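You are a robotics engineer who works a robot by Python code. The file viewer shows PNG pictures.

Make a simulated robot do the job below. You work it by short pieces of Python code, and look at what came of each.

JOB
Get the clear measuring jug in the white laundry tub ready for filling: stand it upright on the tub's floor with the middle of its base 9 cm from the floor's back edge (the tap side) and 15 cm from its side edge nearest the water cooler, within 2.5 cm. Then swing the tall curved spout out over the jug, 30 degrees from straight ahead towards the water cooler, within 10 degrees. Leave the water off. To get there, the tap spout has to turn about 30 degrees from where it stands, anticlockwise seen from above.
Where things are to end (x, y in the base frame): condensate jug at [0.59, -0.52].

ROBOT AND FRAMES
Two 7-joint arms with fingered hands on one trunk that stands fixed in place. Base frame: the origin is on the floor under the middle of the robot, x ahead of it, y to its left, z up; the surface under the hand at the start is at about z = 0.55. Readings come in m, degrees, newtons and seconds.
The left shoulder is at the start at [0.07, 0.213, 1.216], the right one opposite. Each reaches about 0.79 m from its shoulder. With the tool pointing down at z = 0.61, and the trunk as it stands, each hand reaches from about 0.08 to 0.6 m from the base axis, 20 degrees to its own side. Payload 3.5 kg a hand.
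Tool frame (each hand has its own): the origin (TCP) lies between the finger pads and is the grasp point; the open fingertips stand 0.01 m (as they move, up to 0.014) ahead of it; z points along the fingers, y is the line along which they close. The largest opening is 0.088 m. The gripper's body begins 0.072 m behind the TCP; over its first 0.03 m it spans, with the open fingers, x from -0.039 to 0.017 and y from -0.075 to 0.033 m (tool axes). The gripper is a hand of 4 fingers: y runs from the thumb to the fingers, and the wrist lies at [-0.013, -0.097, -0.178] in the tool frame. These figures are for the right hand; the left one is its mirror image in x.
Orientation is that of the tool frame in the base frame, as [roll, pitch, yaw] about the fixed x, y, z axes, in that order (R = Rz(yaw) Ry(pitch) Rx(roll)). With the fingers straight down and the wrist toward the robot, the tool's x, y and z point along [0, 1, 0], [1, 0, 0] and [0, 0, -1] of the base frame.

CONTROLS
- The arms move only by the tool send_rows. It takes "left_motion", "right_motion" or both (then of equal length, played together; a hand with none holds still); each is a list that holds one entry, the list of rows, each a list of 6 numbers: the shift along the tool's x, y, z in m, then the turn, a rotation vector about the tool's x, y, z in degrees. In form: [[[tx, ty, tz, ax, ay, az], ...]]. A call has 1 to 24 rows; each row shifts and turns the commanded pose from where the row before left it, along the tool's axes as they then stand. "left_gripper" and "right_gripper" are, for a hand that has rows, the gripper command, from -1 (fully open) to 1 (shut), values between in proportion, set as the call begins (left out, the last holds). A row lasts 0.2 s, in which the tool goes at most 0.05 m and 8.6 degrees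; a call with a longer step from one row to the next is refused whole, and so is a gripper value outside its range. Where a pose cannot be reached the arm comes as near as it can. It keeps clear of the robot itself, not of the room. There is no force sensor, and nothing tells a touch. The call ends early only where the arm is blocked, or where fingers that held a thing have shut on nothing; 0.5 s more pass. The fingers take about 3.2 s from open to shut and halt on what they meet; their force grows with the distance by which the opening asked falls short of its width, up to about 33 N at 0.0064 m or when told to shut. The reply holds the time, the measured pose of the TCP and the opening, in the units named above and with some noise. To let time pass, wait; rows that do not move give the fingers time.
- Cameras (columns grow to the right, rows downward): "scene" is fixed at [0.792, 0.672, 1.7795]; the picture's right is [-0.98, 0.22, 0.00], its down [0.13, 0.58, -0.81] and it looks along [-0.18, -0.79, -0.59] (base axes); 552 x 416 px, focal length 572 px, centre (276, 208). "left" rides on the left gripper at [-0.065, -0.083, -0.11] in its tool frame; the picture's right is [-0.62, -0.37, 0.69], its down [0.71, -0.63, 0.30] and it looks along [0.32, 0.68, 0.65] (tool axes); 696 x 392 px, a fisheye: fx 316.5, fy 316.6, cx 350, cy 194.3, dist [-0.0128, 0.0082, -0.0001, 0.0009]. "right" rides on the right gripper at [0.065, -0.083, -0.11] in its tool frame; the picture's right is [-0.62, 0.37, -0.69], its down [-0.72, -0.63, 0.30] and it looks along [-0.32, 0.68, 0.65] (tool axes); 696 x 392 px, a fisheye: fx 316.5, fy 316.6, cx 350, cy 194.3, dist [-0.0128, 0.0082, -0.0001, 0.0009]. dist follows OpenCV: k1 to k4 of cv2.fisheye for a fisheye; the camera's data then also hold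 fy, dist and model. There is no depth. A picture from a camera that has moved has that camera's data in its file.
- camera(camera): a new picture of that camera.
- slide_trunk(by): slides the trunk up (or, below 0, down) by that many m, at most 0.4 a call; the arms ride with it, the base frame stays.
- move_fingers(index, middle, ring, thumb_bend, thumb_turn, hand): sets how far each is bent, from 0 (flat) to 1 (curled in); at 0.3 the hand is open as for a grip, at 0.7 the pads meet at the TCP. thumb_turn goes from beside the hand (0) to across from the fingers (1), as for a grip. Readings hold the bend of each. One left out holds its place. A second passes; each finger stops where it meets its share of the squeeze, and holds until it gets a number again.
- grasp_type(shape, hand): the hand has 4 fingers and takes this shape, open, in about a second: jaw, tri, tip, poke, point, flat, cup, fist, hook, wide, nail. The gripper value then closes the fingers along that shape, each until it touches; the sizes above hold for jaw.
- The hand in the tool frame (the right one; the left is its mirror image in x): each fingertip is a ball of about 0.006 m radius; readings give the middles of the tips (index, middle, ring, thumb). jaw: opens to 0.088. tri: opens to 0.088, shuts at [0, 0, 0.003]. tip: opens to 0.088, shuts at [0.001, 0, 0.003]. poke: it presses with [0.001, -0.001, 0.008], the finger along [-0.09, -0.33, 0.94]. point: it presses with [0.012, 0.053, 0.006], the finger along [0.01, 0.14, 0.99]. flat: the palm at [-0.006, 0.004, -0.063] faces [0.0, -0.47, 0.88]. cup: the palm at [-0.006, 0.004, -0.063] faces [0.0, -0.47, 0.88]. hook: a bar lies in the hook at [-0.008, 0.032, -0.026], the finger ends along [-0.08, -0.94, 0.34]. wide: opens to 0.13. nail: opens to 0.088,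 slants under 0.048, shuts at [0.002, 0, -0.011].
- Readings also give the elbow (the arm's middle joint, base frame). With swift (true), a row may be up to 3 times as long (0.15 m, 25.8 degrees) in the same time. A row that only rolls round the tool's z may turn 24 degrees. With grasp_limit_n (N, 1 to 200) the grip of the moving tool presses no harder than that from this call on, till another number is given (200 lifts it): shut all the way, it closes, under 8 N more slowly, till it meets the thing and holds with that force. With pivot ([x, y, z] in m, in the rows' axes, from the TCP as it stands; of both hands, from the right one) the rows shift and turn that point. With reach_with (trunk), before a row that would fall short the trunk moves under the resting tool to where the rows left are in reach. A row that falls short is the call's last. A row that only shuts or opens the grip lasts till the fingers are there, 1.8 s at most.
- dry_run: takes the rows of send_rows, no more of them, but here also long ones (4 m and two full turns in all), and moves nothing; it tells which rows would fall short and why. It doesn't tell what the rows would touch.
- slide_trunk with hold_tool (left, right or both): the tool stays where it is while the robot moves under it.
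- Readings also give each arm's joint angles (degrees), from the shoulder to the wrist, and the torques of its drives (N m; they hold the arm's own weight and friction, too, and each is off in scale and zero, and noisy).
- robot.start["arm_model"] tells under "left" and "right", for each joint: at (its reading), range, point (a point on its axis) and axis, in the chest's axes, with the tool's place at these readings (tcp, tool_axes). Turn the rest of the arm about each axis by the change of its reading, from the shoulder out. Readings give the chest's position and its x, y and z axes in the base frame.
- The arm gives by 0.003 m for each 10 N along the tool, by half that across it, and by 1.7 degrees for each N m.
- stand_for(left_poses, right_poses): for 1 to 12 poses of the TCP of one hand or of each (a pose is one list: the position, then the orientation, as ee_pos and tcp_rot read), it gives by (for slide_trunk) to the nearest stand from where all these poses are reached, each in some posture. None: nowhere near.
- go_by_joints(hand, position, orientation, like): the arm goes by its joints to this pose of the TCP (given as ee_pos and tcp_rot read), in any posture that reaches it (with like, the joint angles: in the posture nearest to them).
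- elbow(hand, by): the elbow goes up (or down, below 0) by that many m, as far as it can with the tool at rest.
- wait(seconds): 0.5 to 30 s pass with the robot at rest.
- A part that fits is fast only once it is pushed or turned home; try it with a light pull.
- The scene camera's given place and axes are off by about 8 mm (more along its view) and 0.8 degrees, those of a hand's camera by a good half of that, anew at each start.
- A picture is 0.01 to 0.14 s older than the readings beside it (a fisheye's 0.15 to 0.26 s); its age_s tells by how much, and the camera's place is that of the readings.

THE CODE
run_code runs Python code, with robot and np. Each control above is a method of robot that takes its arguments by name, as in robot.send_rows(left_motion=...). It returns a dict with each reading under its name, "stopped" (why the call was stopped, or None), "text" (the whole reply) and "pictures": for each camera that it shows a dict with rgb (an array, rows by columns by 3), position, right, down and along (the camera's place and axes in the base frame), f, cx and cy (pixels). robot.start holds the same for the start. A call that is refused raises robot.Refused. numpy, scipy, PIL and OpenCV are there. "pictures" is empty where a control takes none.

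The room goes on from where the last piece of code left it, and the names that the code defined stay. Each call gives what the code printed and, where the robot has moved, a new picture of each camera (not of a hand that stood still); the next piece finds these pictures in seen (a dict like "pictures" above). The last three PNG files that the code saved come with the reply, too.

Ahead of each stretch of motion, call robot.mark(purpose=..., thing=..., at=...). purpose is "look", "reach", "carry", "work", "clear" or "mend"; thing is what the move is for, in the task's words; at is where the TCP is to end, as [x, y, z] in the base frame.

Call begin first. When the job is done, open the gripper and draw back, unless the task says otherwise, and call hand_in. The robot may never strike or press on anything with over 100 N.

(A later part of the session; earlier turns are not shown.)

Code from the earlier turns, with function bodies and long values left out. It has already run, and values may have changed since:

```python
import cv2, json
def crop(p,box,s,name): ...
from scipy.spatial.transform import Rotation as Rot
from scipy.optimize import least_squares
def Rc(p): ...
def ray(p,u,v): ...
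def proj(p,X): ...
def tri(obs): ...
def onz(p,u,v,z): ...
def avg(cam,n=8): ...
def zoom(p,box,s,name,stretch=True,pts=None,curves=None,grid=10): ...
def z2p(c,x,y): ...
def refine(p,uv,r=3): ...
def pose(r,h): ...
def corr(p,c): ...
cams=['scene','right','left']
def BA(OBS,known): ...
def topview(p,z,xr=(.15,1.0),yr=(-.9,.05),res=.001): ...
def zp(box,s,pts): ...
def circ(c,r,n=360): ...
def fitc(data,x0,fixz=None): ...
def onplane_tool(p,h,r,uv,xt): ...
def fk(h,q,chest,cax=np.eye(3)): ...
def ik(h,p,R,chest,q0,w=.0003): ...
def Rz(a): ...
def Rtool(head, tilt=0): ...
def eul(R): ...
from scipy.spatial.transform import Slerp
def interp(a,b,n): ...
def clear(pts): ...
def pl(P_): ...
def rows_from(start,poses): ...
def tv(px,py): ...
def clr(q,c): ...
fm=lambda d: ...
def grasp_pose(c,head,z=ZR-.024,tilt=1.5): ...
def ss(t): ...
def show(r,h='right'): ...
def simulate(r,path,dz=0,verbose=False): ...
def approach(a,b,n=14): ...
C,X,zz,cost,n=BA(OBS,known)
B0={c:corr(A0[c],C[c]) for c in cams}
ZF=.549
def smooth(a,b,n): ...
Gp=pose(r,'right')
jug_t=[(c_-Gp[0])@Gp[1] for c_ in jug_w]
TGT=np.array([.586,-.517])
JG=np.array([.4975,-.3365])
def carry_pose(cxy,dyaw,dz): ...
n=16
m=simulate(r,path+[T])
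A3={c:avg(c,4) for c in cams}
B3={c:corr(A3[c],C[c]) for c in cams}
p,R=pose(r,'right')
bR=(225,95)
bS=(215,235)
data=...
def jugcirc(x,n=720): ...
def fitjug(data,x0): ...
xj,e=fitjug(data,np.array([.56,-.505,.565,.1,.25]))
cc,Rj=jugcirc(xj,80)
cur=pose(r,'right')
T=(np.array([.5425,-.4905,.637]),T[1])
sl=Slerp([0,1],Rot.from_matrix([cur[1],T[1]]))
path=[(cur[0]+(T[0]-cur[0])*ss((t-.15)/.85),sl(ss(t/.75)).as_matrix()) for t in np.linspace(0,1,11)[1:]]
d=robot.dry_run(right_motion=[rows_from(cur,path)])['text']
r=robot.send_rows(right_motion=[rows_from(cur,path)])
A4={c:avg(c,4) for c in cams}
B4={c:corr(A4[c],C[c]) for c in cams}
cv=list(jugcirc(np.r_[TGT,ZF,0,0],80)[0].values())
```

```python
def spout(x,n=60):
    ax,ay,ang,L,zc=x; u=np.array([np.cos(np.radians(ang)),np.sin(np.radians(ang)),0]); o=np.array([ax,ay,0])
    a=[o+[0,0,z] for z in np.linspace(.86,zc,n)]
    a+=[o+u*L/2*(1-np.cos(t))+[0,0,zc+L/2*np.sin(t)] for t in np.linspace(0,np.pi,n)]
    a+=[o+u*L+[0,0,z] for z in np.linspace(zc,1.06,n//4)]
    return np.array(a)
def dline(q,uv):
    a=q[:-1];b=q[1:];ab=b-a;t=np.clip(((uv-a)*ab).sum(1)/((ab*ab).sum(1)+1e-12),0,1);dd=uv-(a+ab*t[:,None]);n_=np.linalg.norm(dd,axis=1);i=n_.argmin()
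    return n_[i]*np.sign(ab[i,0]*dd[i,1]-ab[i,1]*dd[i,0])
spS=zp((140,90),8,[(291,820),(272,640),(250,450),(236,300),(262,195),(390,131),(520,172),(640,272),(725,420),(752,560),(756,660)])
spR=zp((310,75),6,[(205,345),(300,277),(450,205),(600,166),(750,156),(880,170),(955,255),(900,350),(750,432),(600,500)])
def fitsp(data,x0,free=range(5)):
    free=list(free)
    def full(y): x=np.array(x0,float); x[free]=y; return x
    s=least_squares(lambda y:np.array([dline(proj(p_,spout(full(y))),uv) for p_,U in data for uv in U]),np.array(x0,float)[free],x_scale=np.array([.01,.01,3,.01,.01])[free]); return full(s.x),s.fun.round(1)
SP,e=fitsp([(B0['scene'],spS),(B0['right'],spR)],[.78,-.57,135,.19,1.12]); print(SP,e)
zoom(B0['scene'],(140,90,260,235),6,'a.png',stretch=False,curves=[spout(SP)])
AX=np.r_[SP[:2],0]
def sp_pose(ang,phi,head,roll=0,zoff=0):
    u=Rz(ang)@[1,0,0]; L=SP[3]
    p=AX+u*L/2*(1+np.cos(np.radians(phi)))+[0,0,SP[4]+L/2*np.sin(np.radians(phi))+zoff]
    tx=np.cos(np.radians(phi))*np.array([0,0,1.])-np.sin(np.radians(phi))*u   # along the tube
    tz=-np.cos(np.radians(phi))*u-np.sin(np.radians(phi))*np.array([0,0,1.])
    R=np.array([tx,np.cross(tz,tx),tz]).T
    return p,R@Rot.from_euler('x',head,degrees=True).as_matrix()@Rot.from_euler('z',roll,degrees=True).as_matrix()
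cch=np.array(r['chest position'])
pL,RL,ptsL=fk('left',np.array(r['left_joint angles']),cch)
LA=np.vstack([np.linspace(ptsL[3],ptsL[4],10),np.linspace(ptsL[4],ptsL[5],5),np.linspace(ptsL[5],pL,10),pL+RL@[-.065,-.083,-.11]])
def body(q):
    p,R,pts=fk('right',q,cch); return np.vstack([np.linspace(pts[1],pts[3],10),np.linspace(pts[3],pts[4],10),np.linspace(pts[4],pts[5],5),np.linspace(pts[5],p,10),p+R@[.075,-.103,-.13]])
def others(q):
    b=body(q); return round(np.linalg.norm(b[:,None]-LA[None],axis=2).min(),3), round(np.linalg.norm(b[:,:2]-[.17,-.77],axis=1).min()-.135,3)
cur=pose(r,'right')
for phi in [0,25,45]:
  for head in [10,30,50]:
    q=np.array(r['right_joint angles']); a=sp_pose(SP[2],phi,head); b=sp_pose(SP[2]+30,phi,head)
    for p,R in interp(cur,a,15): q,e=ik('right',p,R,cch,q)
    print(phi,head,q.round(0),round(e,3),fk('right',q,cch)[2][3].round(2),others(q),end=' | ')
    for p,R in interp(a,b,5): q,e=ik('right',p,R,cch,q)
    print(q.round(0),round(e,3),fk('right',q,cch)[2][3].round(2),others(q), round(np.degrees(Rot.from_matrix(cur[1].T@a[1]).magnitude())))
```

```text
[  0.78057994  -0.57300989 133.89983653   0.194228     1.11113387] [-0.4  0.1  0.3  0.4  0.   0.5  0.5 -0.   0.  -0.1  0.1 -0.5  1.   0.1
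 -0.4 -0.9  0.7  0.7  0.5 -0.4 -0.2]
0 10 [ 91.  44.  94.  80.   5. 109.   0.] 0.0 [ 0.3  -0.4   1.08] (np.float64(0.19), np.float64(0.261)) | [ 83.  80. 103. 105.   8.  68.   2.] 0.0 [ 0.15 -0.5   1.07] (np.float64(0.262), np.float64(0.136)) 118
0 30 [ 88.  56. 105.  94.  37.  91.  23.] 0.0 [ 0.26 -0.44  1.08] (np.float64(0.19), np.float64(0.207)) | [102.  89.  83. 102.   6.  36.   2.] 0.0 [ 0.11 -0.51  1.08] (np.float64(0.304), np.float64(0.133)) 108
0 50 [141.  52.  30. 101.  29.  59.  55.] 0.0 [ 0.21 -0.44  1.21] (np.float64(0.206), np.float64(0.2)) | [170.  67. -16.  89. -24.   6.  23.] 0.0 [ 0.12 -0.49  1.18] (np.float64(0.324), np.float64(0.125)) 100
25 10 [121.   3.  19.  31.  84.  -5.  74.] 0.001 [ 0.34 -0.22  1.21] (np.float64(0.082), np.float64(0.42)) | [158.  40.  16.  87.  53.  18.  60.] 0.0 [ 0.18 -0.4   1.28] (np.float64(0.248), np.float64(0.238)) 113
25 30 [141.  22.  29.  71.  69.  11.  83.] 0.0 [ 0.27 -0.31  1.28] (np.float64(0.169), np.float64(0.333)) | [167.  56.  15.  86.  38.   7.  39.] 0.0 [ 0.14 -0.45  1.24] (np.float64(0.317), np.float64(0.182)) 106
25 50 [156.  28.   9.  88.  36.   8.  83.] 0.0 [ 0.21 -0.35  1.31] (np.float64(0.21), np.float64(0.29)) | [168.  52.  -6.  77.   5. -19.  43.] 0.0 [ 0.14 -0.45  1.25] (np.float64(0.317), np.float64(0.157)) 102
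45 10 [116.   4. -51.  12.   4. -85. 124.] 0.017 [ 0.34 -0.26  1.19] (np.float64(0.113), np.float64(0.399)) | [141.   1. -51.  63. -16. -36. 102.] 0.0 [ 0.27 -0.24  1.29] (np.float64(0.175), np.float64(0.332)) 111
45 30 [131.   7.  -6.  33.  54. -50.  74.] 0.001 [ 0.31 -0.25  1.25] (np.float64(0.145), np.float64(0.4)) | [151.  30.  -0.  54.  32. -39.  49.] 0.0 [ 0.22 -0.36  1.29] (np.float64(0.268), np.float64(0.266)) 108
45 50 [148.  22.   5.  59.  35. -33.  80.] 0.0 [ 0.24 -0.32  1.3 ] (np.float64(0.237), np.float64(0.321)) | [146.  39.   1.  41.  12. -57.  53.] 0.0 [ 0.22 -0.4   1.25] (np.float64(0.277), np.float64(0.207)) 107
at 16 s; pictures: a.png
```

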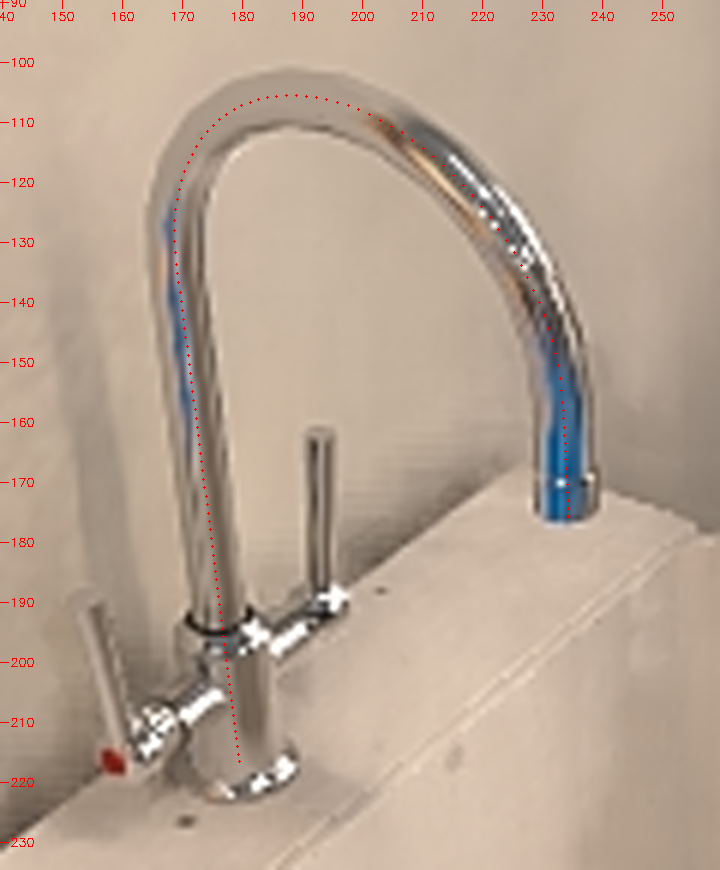

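```python
def trap(t,a=.25):
    t=np.clip(t,0,1); v=1/(1-a)
    return v*t*t/(2*a) if t<a else (1-v*(1-t)**2/(2*a) if t>1-a else v*(t-a/2))
tube,Rs=sp_pose(SP[2],0,38,zoff=-.004)
SG=(tube+Rs[:,2]*.003,Rs); PRE=(tube-Rs[:,2]*.06,Rs)
cur=pose(r,'right'); sl=Slerp([0,1],Rot.from_matrix([cur[1],Rs]))
path=[]
for t in np.linspace(0,1,25)[1:]:
    s=trap((t-.2)/.8,.2); sxy=ss((t-.2)/.8)
    path.append((np.r_[cur[0][:2]+(PRE[0][:2]-cur[0][:2])*sxy,cur[0][2]+(PRE[0][2]-cur[0][2])*trap(t,.25)],sl(s).as_matrix()))
rows=rows_from(cur,path); print(np.abs([np.linalg.norm(x[3:]) for x in rows]).max())
q=np.array(r['right_joint angles']); spp=spout(SP)
for p,R in path:
    q,e=ik('right',p,R,cch,q); hand=np.array([p+R@np.array(v) for v in [[.02,.045,0],[-.039,.045,0],[0,-.04,.008],[.02,.045,-.07],[-.039,.045,-.07]]])
    print(p.round(3),q.round(0),round(e,3),fk('right',q,cch)[2][3].round(2),fm(clr(q,cch)),[float(x) for x in others(q)],np.linalg.norm(np.vstack([body(q),hand])[:,None]-spp[None],axis=2).min().round(3))
print(robot.dry_run(right_motion=[rows])['text'])
def turned(P_,a): return AX+Rz(a)@(P_[0]-AX),Rz(a)@P_[1]
print(robot.dry_run(right_motion=[rows_from(cur,path[1::2]+[SG]+[turned(SG,a) for a in (8,16,24,31)])])['text'])
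```

```text
6.8014733171608786
[ 0.541 -0.49   0.638] [ 90.  25. -15.  76. -12.  41.   3.] 0.0 [ 0.34 -0.34  1.05] {'cam': 0.134, 'wrist': 0.045, 'fore': 0.05, 'upper': 0.139} [0.217, 0.269] 0.272
[ 0.541 -0.49   0.645] [ 91.  25. -16.  77. -13.  41.   2.] 0.0 [ 0.34 -0.34  1.05] {'cam': 0.135, 'wrist': 0.046, 'fore': 0.05, 'upper': 0.145} [0.214, 0.269] 0.269
[ 0.541 -0.49   0.656] [ 93.  24. -17.  79. -13.  41.   2.] 0.0 [ 0.34 -0.34  1.07] {'cam': 0.136, 'wrist': 0.047, 'fore': 0.051, 'upper': 0.153} [0.21, 0.269] 0.263
[ 0.541 -0.49   0.671] [ 96.  24. -19.  82. -14.  41.   1.] 0.0 [ 0.34 -0.34  1.08] {'cam': 0.137, 'wrist': 0.049, 'fore': 0.053, 'upper': 0.164} [0.203, 0.269] 0.256
[ 0.541 -0.49   0.691] [100.  24. -21.  86. -15.  41.   0.] 0.0 [ 0.34 -0.34  1.1 ] {'cam': 0.139, 'wrist': 0.05, 'fore': 0.058, 'upper': 0.178} [0.196, 0.268] 0.249
[ 0.541 -0.489  0.715] [105.  23. -23.  89. -16.  41.  -0.] 0.0 [ 0.34 -0.34  1.12] {'cam': 0.141, 'wrist': 0.052, 'fore': 0.067, 'upper': 0.192} [0.191, 0.266] 0.241
[ 0.542 -0.487  0.741] [110.  23. -24.  93. -18.  42.  -0.] 0.0 [ 0.33 -0.34  1.14] {'cam': 0.143, 'wrist': 0.053, 'fore': 0.079, 'upper': 0.205} [0.191, 0.263] 0.234
[ 0.544 -0.485  0.767] [114.  24. -25.  97. -20.  43.   1.] 0.0 [ 0.32 -0.34  1.16] {'cam': 0.145, 'wrist': 0.056, 'fore': 0.09, 'upper': 0.215} [0.195, 0.258] 0.222
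[ 0.546 -0.482  0.793] [119.  25. -26. 100. -21.  45.   2.] 0.0 [ 0.31 -0.35  1.18] {'cam': 0.147, 'wrist': 0.062, 'fore': 0.1, 'upper': 0.223} [0.204, 0.254] 0.208
[ 0.549 -0.478  0.819] [123.  27. -26. 103. -22.  47.   5.] 0.0 [ 0.3  -0.36  1.2 ] {'cam': 0.152, 'wrist': 0.07, 'fore': 0.111, 'upper': 0.229} [0.214, 0.251] 0.188
[ 0.552 -0.474  0.846] [128.  28. -25. 106. -21.  49.   7.] 0.0 [ 0.29 -0.36  1.21] {'cam': 0.16, 'wrist': 0.081, 'fore': 0.123, 'upper': 0.234} [0.224, 0.251] 0.171
[ 0.555 -0.469  0.872] [132.  29. -24. 109. -20.  51.  11.] 0.0 [ 0.28 -0.37  1.23] {'cam': 0.171, 'wrist': 0.094, 'fore': 0.136, 'upper': 0.238} [0.235, 0.254] 0.156
[ 0.559 -0.464  0.898] [136.  31. -22. 111. -16.  54.  15.] 0.0 [ 0.26 -0.37  1.24] {'cam': 0.185, 'wrist': 0.109, 'fore': 0.15, 'upper': 0.241} [0.247, 0.26] 0.145
[ 0.562 -0.459  0.924] [141.  33. -19. 114. -11.  56.  20.] 0.0 [ 0.25 -0.38  1.25] {'cam': 0.201, 'wrist': 0.125, 'fore': 0.165, 'upper': 0.243} [0.25, 0.26] 0.128
[ 0.566 -0.454  0.95 ] [145.  36. -15. 115.  -4.  58.  25.] 0.0 [ 0.23 -0.39  1.25] {'cam': 0.218, 'wrist': 0.142, 'fore': 0.181, 'upper': 0.244} [0.233, 0.247] 0.107
[ 0.569 -0.449  0.976] [149.  41.  -9. 117.   6.  60.  31.] 0.0 [ 0.21 -0.41  1.25] {'cam': 0.236, 'wrist': 0.16, 'fore': 0.199, 'upper': 0.244} [0.218, 0.229] 0.09
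[ 0.573 -0.444  1.003] [151.  46.  -0. 117.  19.  62.  38.] 0.0 [ 0.19 -0.43  1.24] {'cam': 0.256, 'wrist': 0.171, 'fore': 0.216, 'upper': 0.242} [0.204, 0.209] 0.078
[ 0.576 -0.44   1.029] [150.  53.  12. 117.  34.  65.  45.] 0.0 [ 0.19 -0.44  1.22] {'cam': 0.276, 'wrist': 0.181, 'fore': 0.23, 'upper': 0.238} [0.194, 0.191] 0.073
[ 0.579 -0.436  1.053] [145.  56.  27. 116.  51.  67.  58.] 0.001 [ 0.19 -0.45  1.21] {'cam': 0.295, 'wrist': 0.192, 'fore': 0.244, 'upper': 0.233} [0.186, 0.185] 0.068
[ 0.581 -0.432  1.072] [138.  54.  38. 113.  70.  68.  77.] 0.001 [ 0.21 -0.44  1.2 ] {'cam': 0.31, 'wrist': 0.2, 'fore': 0.254, 'upper': 0.231} [0.161, 0.197] 0.065
[ 0.583 -0.429  1.088] [134.  49.  43. 111.  83.  67.  95.] 0.0 [ 0.23 -0.42  1.21] {'cam': 0.322, 'wrist': 0.207, 'fore': 0.258, 'upper': 0.232} [0.138, 0.217] 0.063
[ 0.585 -0.427  1.098] [139.  39.  32. 109.  84.  60. 110.] 0.001 [ 0.25 -0.39  1.24] {'cam': 0.331, 'wrist': 0.212, 'fore': 0.255, 'upper': 0.241} [0.118, 0.255] 0.061
[ 0.586 -0.425  1.105] [140.  35.  29. 109.  84.  57. 117.] 0.0 [ 0.25 -0.37  1.25] {'cam': 0.336, 'wrist': 0.215, 'fore': 0.254, 'upper': 0.244} [0.11, 0.274] 0.06
[ 0.587 -0.425  1.107] [140.  33.  28. 108.  84.  56. 119.] 0.0 [ 0.25 -0.36  1.26] {'cam': 0.338, 'wrist': 0.216, 'fore': 0.254, 'upper': 0.244} [0.108, 0.28] 0.06
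every row is in reach
right fingertips at the last pose, as now bent (base frame): [[0.593, -0.431, 1.112], [0.591, -0.429, 1.098], [0.588, -0.43, 1.085], [0.592, -0.419, 1.108]]
every row is in reach
right fingertips at the last pose, as now bent (base frame): [[0.605, -0.525, 1.112], [0.603, -0.524, 1.098], [0.601, -0.527, 1.085], [0.599, -0.515, 1.108]]
at 16 s; pictures: scene
```

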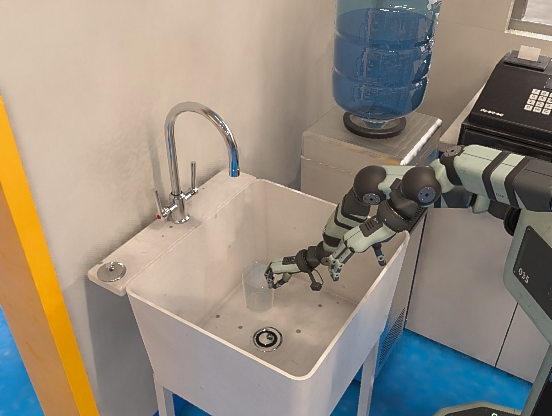

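```python
def plan(phi,head,roll=0,zoff=-.004):
    tube,Rs=sp_pose(SP[2],phi,head,roll,zoff=zoff)
    SG=(tube+Rs[:,2]*.002,Rs); PRE=(tube-Rs[:,2]*.04-Rs[:,0]*.025,Rs)
    sl=Slerp([0,1],Rot.from_matrix([cur[1],Rs])); path=[]
    for t in np.linspace(0,1,25)[1:]:
        s=trap((t-.2)/.8,.2); sxy=ss((t-.2)/.7)
        path.append((np.r_[cur[0][:2]+(PRE[0][:2]-cur[0][:2])*sxy,cur[0][2]+(PRE[0][2]-cur[0][2])*trap(t,.25)],sl(s).as_matrix()))
    return path,SG
for phi in [0,12,25]:
  for head in [45,55,65]:
    path,SG=plan(phi,head,zoff=-.004 if phi==0 else 0); E=turned(SG,31)
    full=path+[SG]+[turned(SG,a) for a in (8,16,24,31)]+[(E[0]-E[1][:,2]*k,E[1]) for k in (.03,.06)]
    q=np.array(r['right_joint angles']); Q=[q]; O=[]; em=0
    for p,R in full: q,e=ik('right',p,R,cch,q); Q.append(q); O.append(others(q)); em=max(em,e)
    Q=np.array(Q); print(phi,head,'len',np.linalg.norm(np.diff(Q,axis=0),axis=1).sum().round(),'maxstep',np.abs(np.diff(Q[:25],axis=0)).max().round(),Q[24].round(),Q[29].round(),np.min(O,0),round(em,3))
```

```text
0 45 len 373.0 maxstep 10.0 [133.  60.  44. 110.  47.  72.  62.] [170.  92.  16.  93.   6.   9.  -1.] [0.191 0.099] 0.001
0 55 len 276.0 maxstep 5.0 [154.  48.   2. 112.   6.  59.  52.] [160.  62. -18.  81. -37.  -0.  32.] [0.192 0.069] 0.0
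0 65 len 241.0 maxstep 4.0 [155.  41. -16. 108. -24.  47.  44.] [145.  60. -15.  65. -53. -11.  44.] [0.192 0.047] 0.0
12 45 len 324.0 maxstep 9.0 [156.  27.   8. 108.  46.  37.  98.] [170.  50. -21.  89. -15.   3.  43.] [0.149 0.108] 0.0
12 55 len 279.0 maxstep 8.0 [161.  30.  -6. 110.  19.  37.  82.] [164.  52. -22.  79. -28.  -9.  46.] [0.19  0.075] 0.0
12 65 len 252.0 maxstep 6.0 [163.  33. -17. 108.  -6.  32.  67.] [154.  56. -17.  65. -40. -22.  52.] [0.191 0.056] 0.0
25 45 len 290.0 maxstep 8.0 [162.  18.  -1. 101.  34.   9.  96.] [167.  43. -17.  80.  -4. -15.  53.] [0.178 0.124] 0.0
25 55 len 258.0 maxstep 7.0 [166.  22. -10. 103.  17.  11.  88.] [162.  47. -17.  70. -18. -26.  55.] [0.189 0.095] 0.0
25 65 len 257.0 maxstep 7.0 [167.  28. -17. 101.   1.  10.  79.] [153.  53. -10.  57. -29. -39.  60.] [0.19  0.075] 0.0
at 16 s; pictures: none, as the robot has not moved
```

```python
path,SG=plan(0,55)
d=robot.dry_run(right_motion=[rows_from(cur,path)])['text']; print(d); assert d.startswith('every row')
robot.mark(purpose='clear',thing='clear measuring jug',at=[float(x) for x in cur[0]])
r=robot.send_rows(right_motion=[[[0]*6]],right_gripper=-0.25); show(r)
assert r['right_opening']>.04
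robot.mark(purpose='reach',thing='tall curved spout',at=[float(x) for x in SG[0]])
cur=pose(r,'right')
r=robot.send_rows(right_motion=[rows_from(cur,path)]); show(r)
A5={c:avg(c,4) for c in cams}; B5={c:corr(A5[c],C[c]) for c in cams}
zoom(B5['right'],(150,0,550,392),3,'a.png',stretch=False,curves=[spout(SP)],grid=20)
zoom(B5['scene'],(215,235,315,325),10,'b.png',stretch=False,curves=cv)
```

```text
every row is in reach
right fingertips at the last pose, as now bent (base frame): [[0.614, -0.444, 1.087], [0.612, -0.443, 1.073], [0.609, -0.445, 1.06], [0.611, -0.433, 1.083]]
None 17.6 [0.5407, -0.4892, 0.636] [161.9, 1.7, 66.9] open 0.0528 q [90.2, 24.5, -15.5, 76.1, -11.9, 41.6, 2.6] elbow [0.335, -0.3432, 1.0476] chest [0.0041, -0.0019, 1.0761]
  bend [0.45, 0.45, 0.45, 0.47, 0.99] tips [[0.0056, 0.0331, 0.0033], [-0.0085, 0.0337, 0.0025], [-0.0231, 0.0343, 0.0009], [0.0004, -0.0348, 0.0013]] tq [16.29, 1.22, -1.47, -2.72, 0.05, 0.82, -0.03]
   {'cam': 0.134, 'wrist': 0.047, 'fore': 0.052, 'upper': 0.141}
None 22.8 [0.6114, -0.4402, 1.0831] [165.1, -89.6, 23.8] open 0.0531 q [153.9, 46.2, 2.1, 111.1, 8.7, 58.3, 55.3] elbow [0.184, -0.4276, 1.2441] chest [0.0037, -0.0019, 1.0744]
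  bend [0.45, 0.45, 0.45, 0.47, 0.99] tips [[0.0056, 0.0331, 0.0033], [-0.0085, 0.0337, 0.0025], [-0.0231, 0.0343, 0.0009], [0.0004, -0.0348, 0.0013]] tq [12.36, -5.61, 3.75, -3.2, -0.4, 0.93, -0.05]
   {'cam': 0.332, 'wrist': 0.218, 'fore': 0.247, 'upper': 0.243}
at 23 s; pictures: scene, right, a.png, b.png
```

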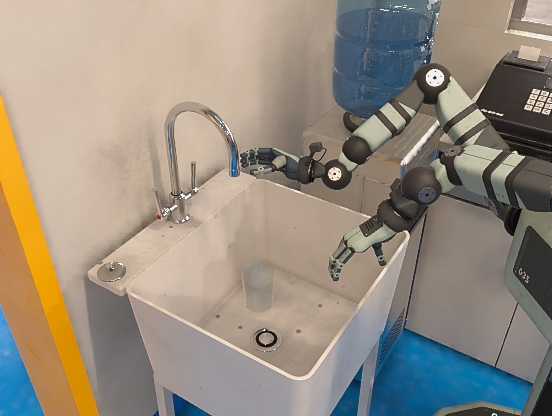

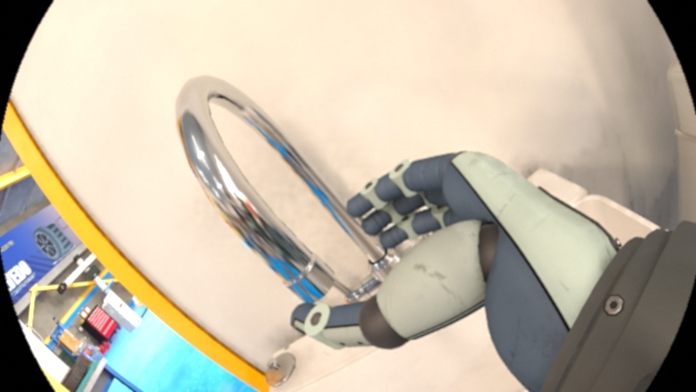

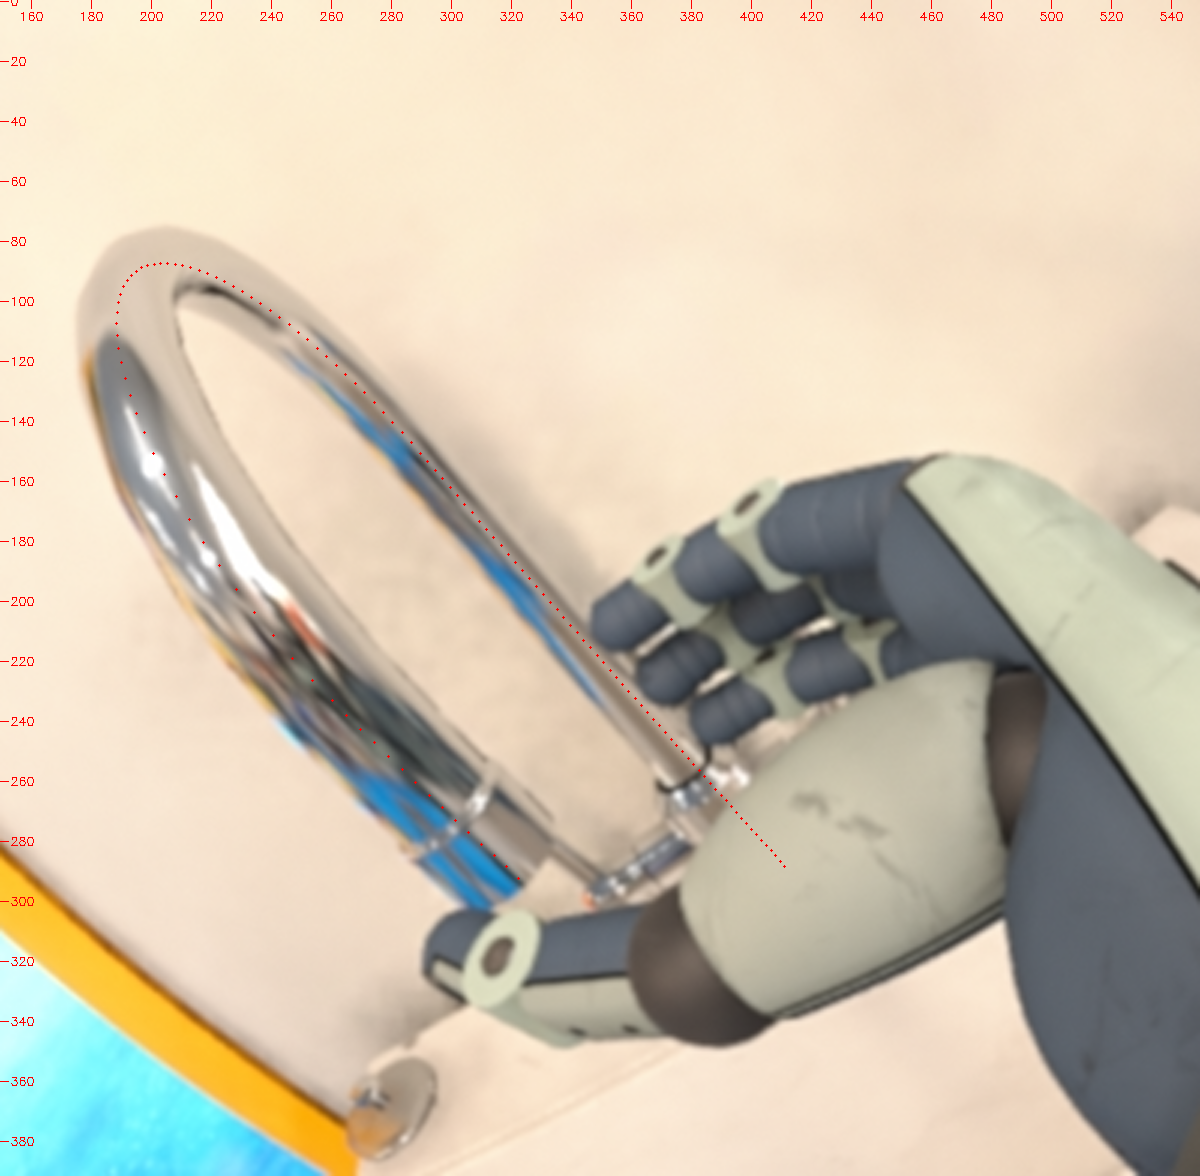

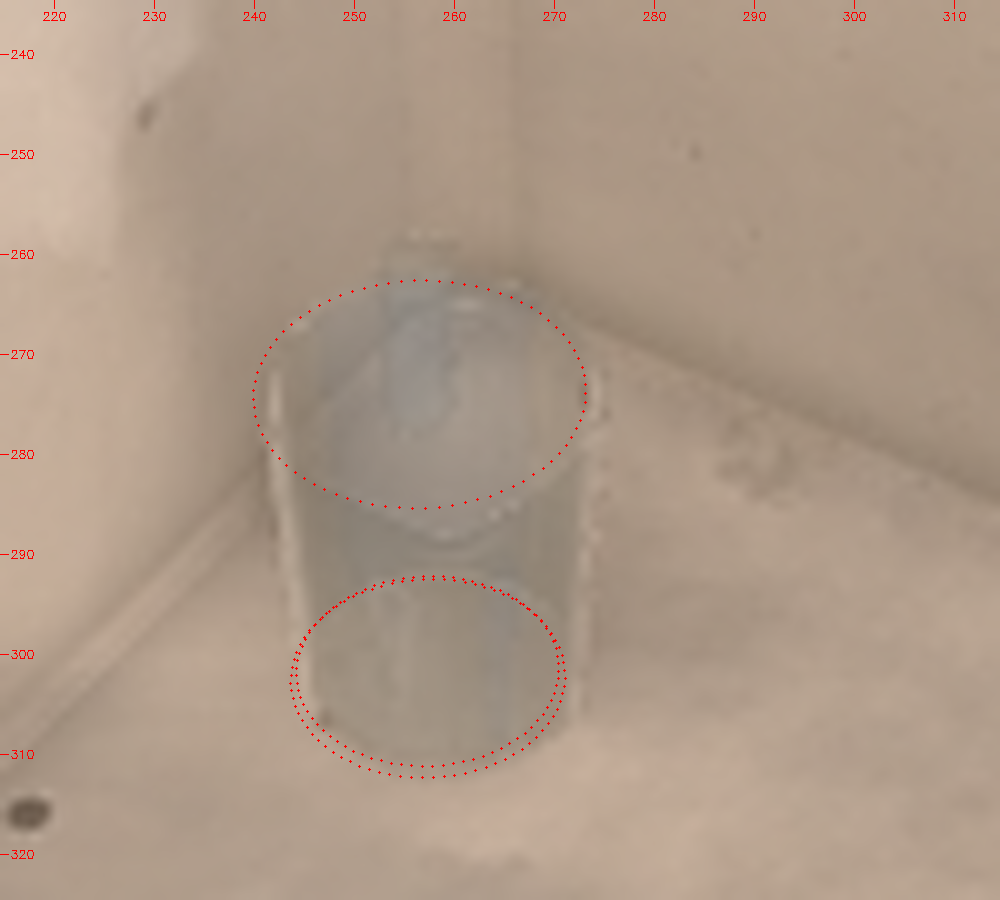

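```python
spR2=zp((150,0),3,[(452,828),(350,715),(235,570),(150,420),(170,257),(300,335),(450,495),(600,670),(680,775)])
SP,e=fitsp([(B0['scene'],spS),(B0['right'],spR),(B5['right'],spR2)],SP); print(SP,e); AX=np.r_[SP[:2],0]
tube,Rs=sp_pose(SP[2],0,55,zoff=-.004); SG=(tube+Rs[:,2]*.003,Rs); print(tube)
cur=pose(r,'right')
robot.mark(purpose='reach',thing='tall curved spout',at=[float(x) for x in SG[0]])
r=robot.send_rows(right_motion=[rows_from(cur,smooth(cur,SG,5))]); show(r)
if r['stopped'] is None and np.linalg.norm(pose(r,'right')[0]-SG[0])<.004:
    r=robot.send_rows(right_motion=[[[0]*6]],right_gripper=1.0,grasp_limit_n=15); show(r)
```

```text
[  0.78183747  -0.57176574 134.77474654   0.19524154   1.1108059 ] [ 0.1  0.6  0.8  0.9  0.2  0.4  0.7  0.4  0.6  0.6  0.7 -0.2  1.3  0.6
 -0.1 -0.7  0.5  0.8  1.3  0.5  0.6  3.9  0.4 -2.2 -2.7  2.3  0.9 -0.1
 -1.  -4.4]
[ 0.64432468 -0.43316744  1.1068059 ]
None 24.2 [0.6455, -0.4323, 1.1063] [69.3, -89.9, 120.5] open 0.0531 q [149.3, 44.1, 10.1, 103.0, 13.9, 53.0, 57.7] elbow [0.2067, -0.4143, 1.2426] chest [0.0039, -0.0018, 1.0744]
  bend [0.45, 0.45, 0.45, 0.47, 0.99] tips [[0.0056, 0.0331, 0.0033], [-0.0085, 0.0337, 0.0025], [-0.0231, 0.0343, 0.0009], [0.0004, -0.0348, 0.0013]] tq [13.7, -5.02, 3.67, -3.09, -0.46, 0.89, -0.1]
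   {'cam': 0.362, 'wrist': 0.249, 'fore': 0.275, 'upper': 0.242}
None 26.5 [0.6476, -0.4319, 1.1058] [106.3, -89.8, 83.5] open 0.0206 q [149.3, 44.1, 10.1, 103.0, 13.8, 53.1, 57.6] elbow [0.2063, -0.4118, 1.2459] chest [0.0042, -0.0018, 1.0761]
  bend [0.62, 0.61, 0.61, 0.61, 1.0] tips [[0.0048, 0.0161, 0.0027], [-0.0082, 0.0161, 0.0027], [-0.0225, 0.017, -0.0013], [-0.0008, -0.0144, 0.0017]] tq [13.27, -5.64, 3.95, -2.91, -0.51, 0.85, -0.02]
   {'cam': 0.364, 'wrist': 0.251, 'fore': 0.277, 'upper': 0.243}
at 26 s; pictures: scene, right
```

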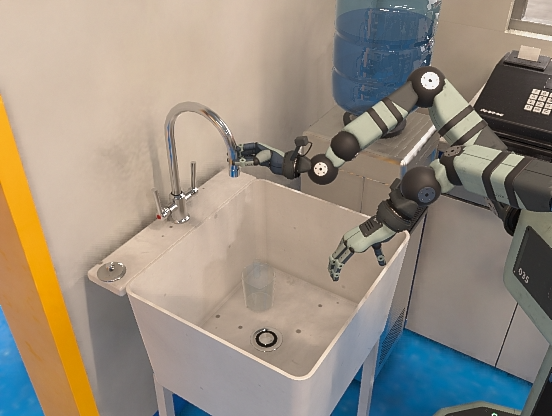

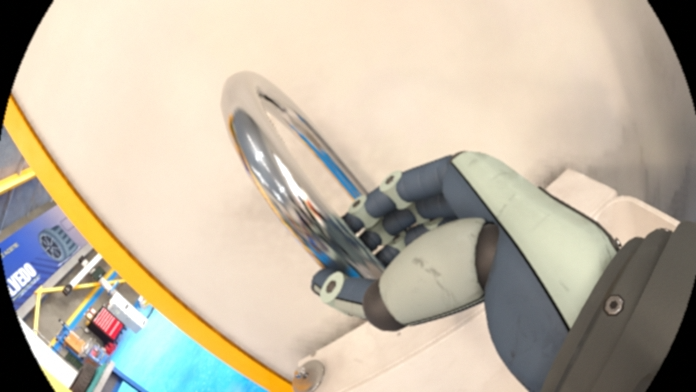

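```python
cur=pose(r,'right'); offs=cur[0]-tube
path=[]
for t in np.linspace(0,1,13)[1:]:
    s=ss(t); path.append((AX+Rz(30.5*s)@(tube-AX)+Rz(20*s)@offs,Rz(20*s)@cur[1]))
q=np.array(r['right_joint angles']); O=[]
for p,R in path: q,e=ik('right',p,R,cch,q); O.append(others(q))
print(q.round(),fk('right',q,cch)[2].round(2),np.min(O,0))
d=robot.dry_run(right_motion=[rows_from(cur,path)])['text']; print(d); assert d.startswith('every row') and np.min(O)>.1
robot.mark(purpose='work',thing='tall curved spout',at=[float(x) for x in path[-1][0]])
r=robot.send_rows(right_motion=[rows_from(cur,path)]); show(r)
A6={c:avg(c,4) for c in cams}; B6={c:corr(A6[c],C[c]) for c in cams}
SP2=SP.copy(); SP2[2]=165
zoom(B6['right'],(150,0,550,392),3,'a.png',stretch=False,curves=[spout(SP2)],grid=20)
zoom(B6['scene'],(140,80,300,235),6,'b.png',stretch=False,curves=[spout(SP2)])
```

```text
[162.  55. -23.  91. -34.  17.  34.] [[ 0.07 -0.15  1.08]
 [ 0.07 -0.21  1.08]
 [ 0.09 -0.29  1.13]
 [ 0.15 -0.46  1.22]
 [ 0.32 -0.53  1.1 ]
 [ 0.39 -0.52  1.09]
 [ 0.45 -0.53  1.09]] [0.225 0.142]
every row is in reach
right fingertips at the last pose, as now bent (base frame): [[0.605, -0.532, 1.111], [0.605, -0.532, 1.097], [0.603, -0.534, 1.083], [0.589, -0.506, 1.106]]
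None 29.4 [0.5959, -0.5192, 1.1054] [76.5, -89.6, 133.8] open 0.0202 q [160.6, 50.7, -27.0, 90.9, -38.5, 18.6, 37.7] elbow [0.152, -0.4494, 1.2349] chest [0.0048, -0.0032, 1.0742]
  bend [0.61, 0.61, 0.6, 0.62, 1.0] tips [[0.0048, 0.0161, 0.0027], [-0.0088, 0.0158, 0.0042], [-0.0225, 0.017, -0.0013], [0.001, -0.0129, 0.0022]] tq [11.3, -8.6, 2.92, -3.89, -0.84, 0.87, 0.02]
   {'cam': 0.32, 'wrist': 0.198, 'fore': 0.212, 'upper': 0.241}
at 29 s; pictures: scene, right, a.png, b.png
```

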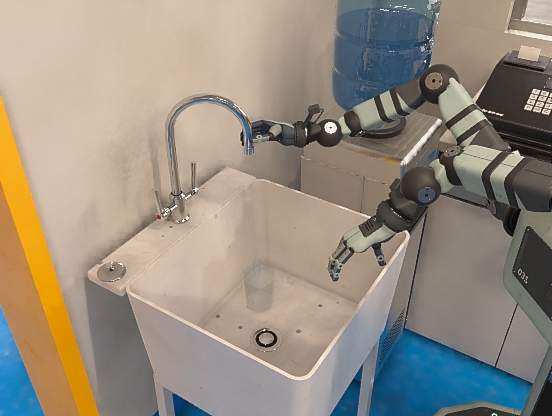

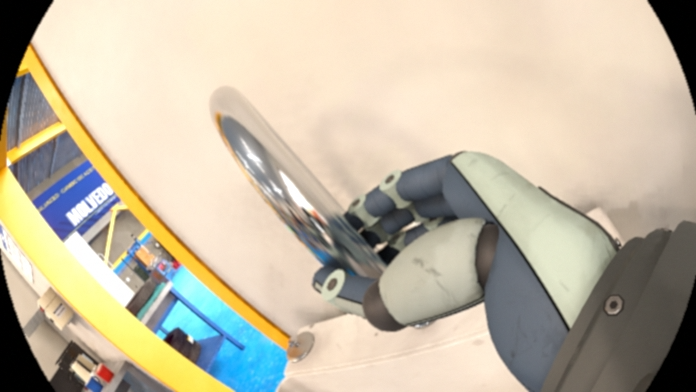

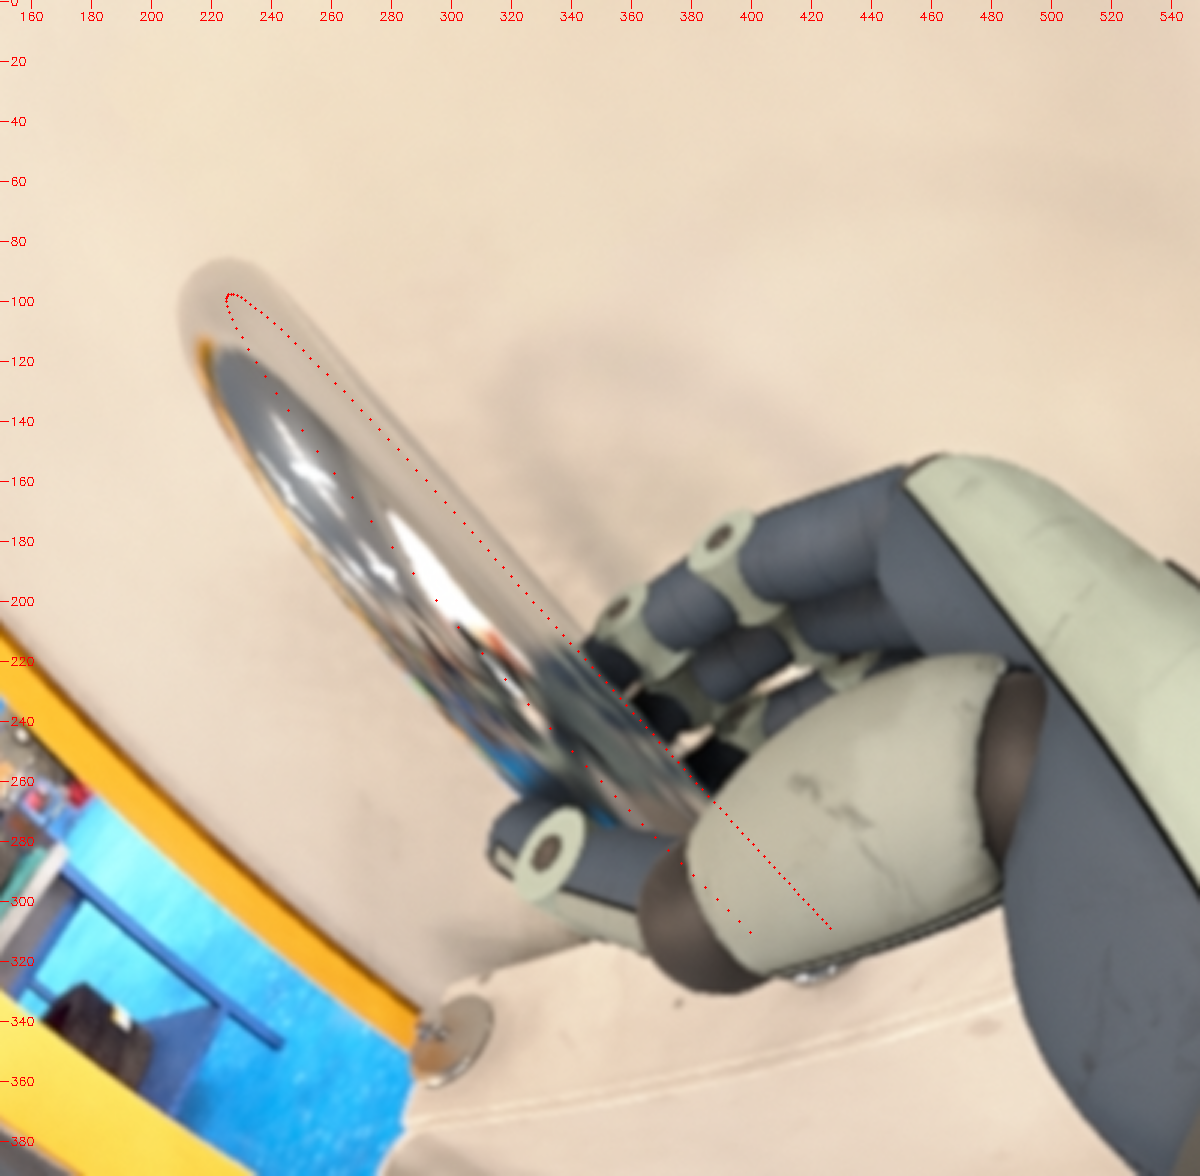

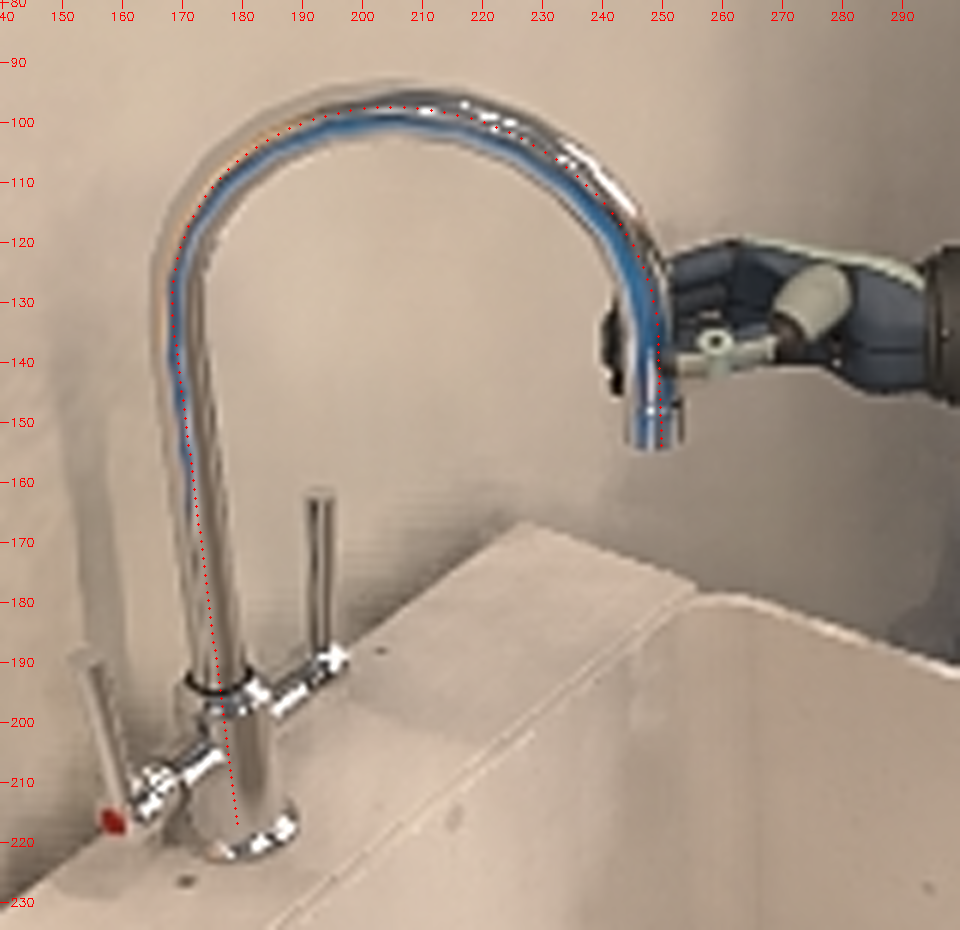

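```python
cur=pose(r,'right'); P0=cur[0]; P1=P0-cur[1][:,2]*.05; P2=np.array([.505,-.49,1.075])
path=[((1-s)**2*P0+2*s*(1-s)*P1+s*s*P2,Rz(-12*s*s)@cur[1]) for s in ss(np.linspace(0,1,9)[1:])]
q=np.array(r['right_joint angles']); O=[]
for p,R in path: q,e=ik('right',p,R,cch,q); O.append(others(q))
print(q.round(),fk('right',q,cch)[2][3:6].round(2),np.min(O,0))
d=robot.dry_run(right_motion=[rows_from(cur,path)])['text']; print(d); assert d.startswith('every row') and np.min(O)>.1
robot.mark(purpose='clear',thing='tall curved spout',at=[float(x) for x in P2])
r=robot.send_rows(right_motion=[[[0]*6]],right_gripper=-0.2); show(r)
assert r['right_opening']>.04
r=robot.send_rows(right_motion=[rows_from(cur,path)],right_gripper=-1.0); show(r)
A7={c:avg(c,6) for c in cams}; B7={c:corr(A7[c],C[c]) for c in cams}
zoom(B7['right'],(150,0,550,392),3,'a.png',stretch=False,curves=[spout(SP2)],grid=20)
zoom(B7['scene'],(140,80,320,325),4,'b.png',stretch=False,curves=[spout(SP2)]+cv)
zoom(B7['left'],(590,15,696,125),9,'c.png',stretch=False,curves=cv)
```

```text
[170.  44. -45. 120. -51.  42.  23.] [[ 0.13 -0.43  1.27]
 [ 0.24 -0.48  1.08]
 [ 0.31 -0.45  1.06]] [0.28  0.127]
every row is in reach
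right fingertips at the last pose, as now bent (base frame): [[0.511, -0.504, 1.081], [0.512, -0.503, 1.067], [0.509, -0.505, 1.053], [0.5, -0.477, 1.077]]
None 30.9 [0.5942, -0.5209, 1.1058] [57.1, -89.8, 152.8] open 0.0515 q [160.6, 50.6, -27.0, 91.2, -38.2, 19.0, 37.9] elbow [0.1509, -0.4499, 1.2321] chest [0.0029, -0.0036, 1.0739]
  bend [0.45, 0.46, 0.46, 0.47, 1.0] tips [[0.0051, 0.0328, 0.0028], [-0.0096, 0.0318, 0.0039], [-0.0226, 0.0327, 0.0009], [-0.0002, -0.0316, 0.0031]] tq [10.59, -9.46, 3.45, -3.8, -0.77, 0.68, -0.07]
   {'cam': 0.318, 'wrist': 0.197, 'fore': 0.211, 'upper': 0.241}
None 32.9 [0.5029, -0.4896, 1.0762] [-121.8, -89.8, -40.6] open 0.0873 q [155.9, 30.6, -50.8, 120.2, -65.5, 47.8, 33.3] elbow [0.1873, -0.3825, 1.2929] chest [0.002, -0.0019, 1.0753]
  bend [0.31, 0.3, 0.3, 0.3, 0.97] tips [[0.0046, 0.0475, 0.0029], [-0.0088, 0.0499, 0.0037], [-0.0237, 0.0507, 0.001], [-0.0001, -0.0493, 0.0015]] tq [9.74, -6.8, 0.14, -3.27, -0.74, 0.46, -0.02]
   {'cam': 0.287, 'wrist': 0.167, 'fore': 0.2, 'upper': 0.247}
at 33 s; pictures: scene, right, a.png, b.png, c.png
```

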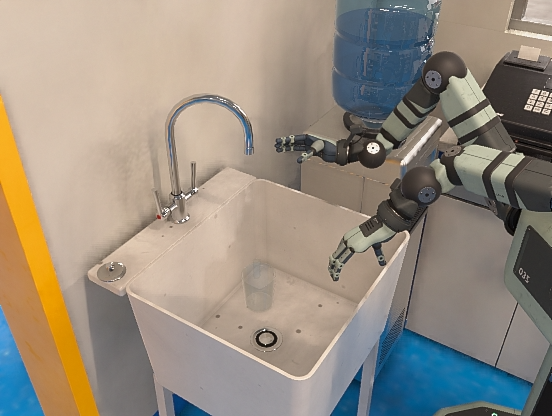

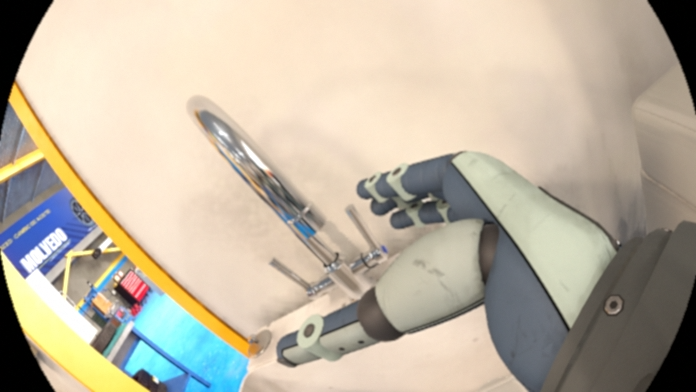

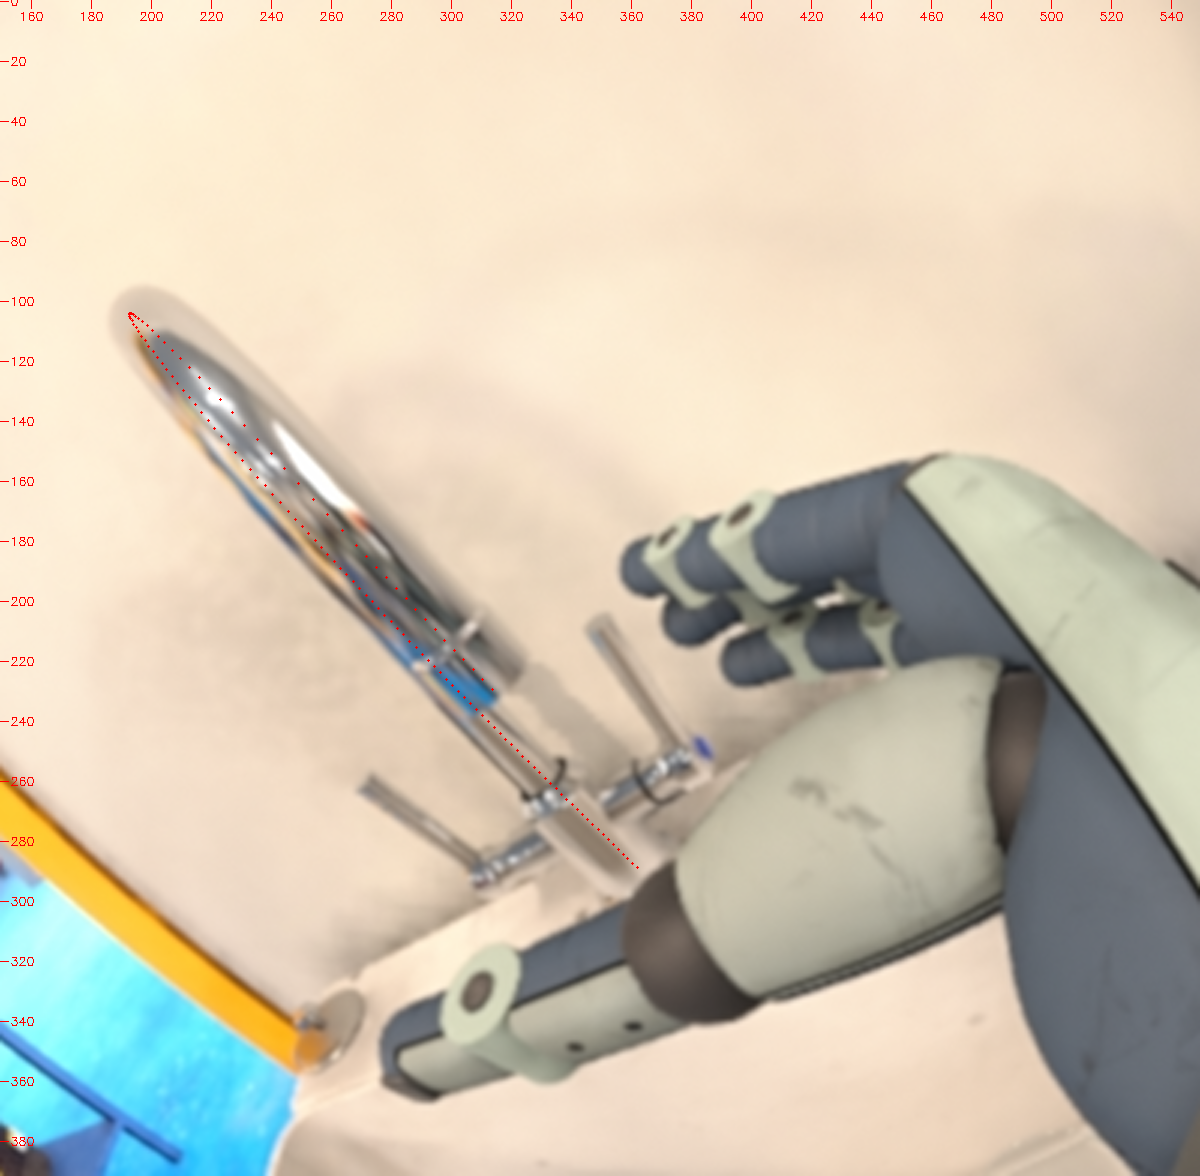

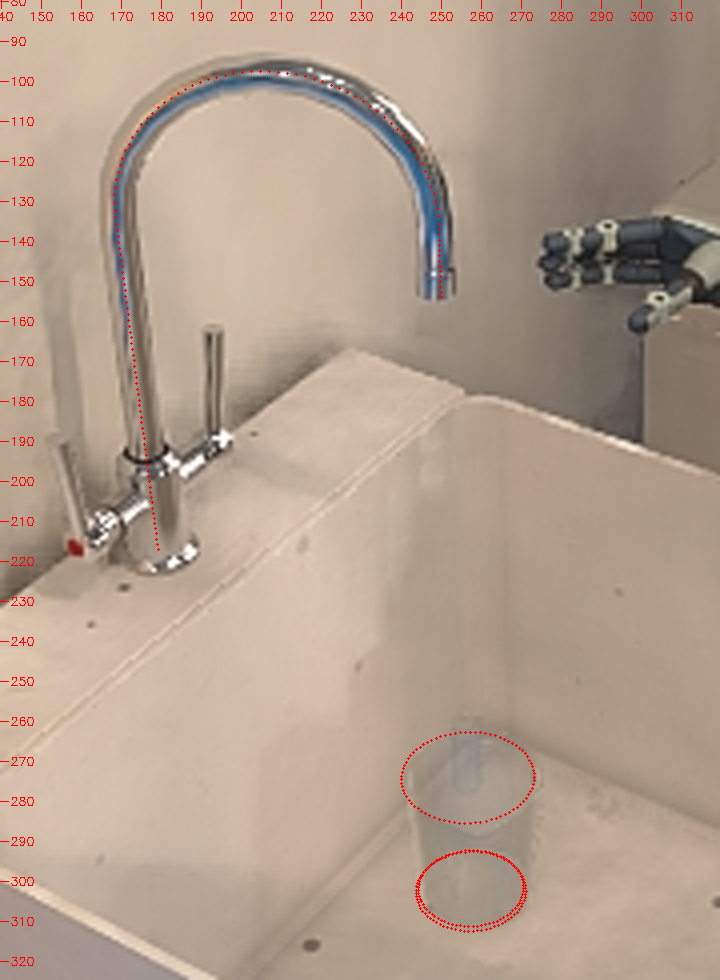

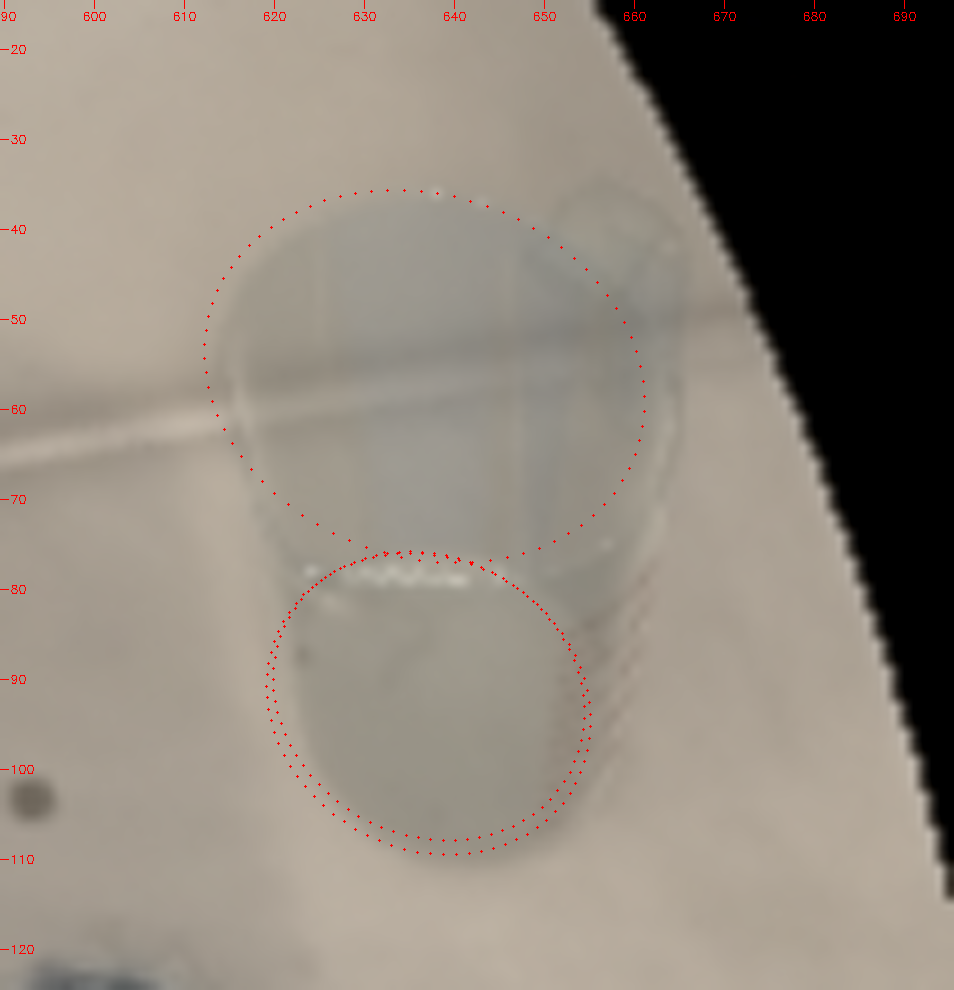

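Request:
hand_in()

```text
Handed in.
```

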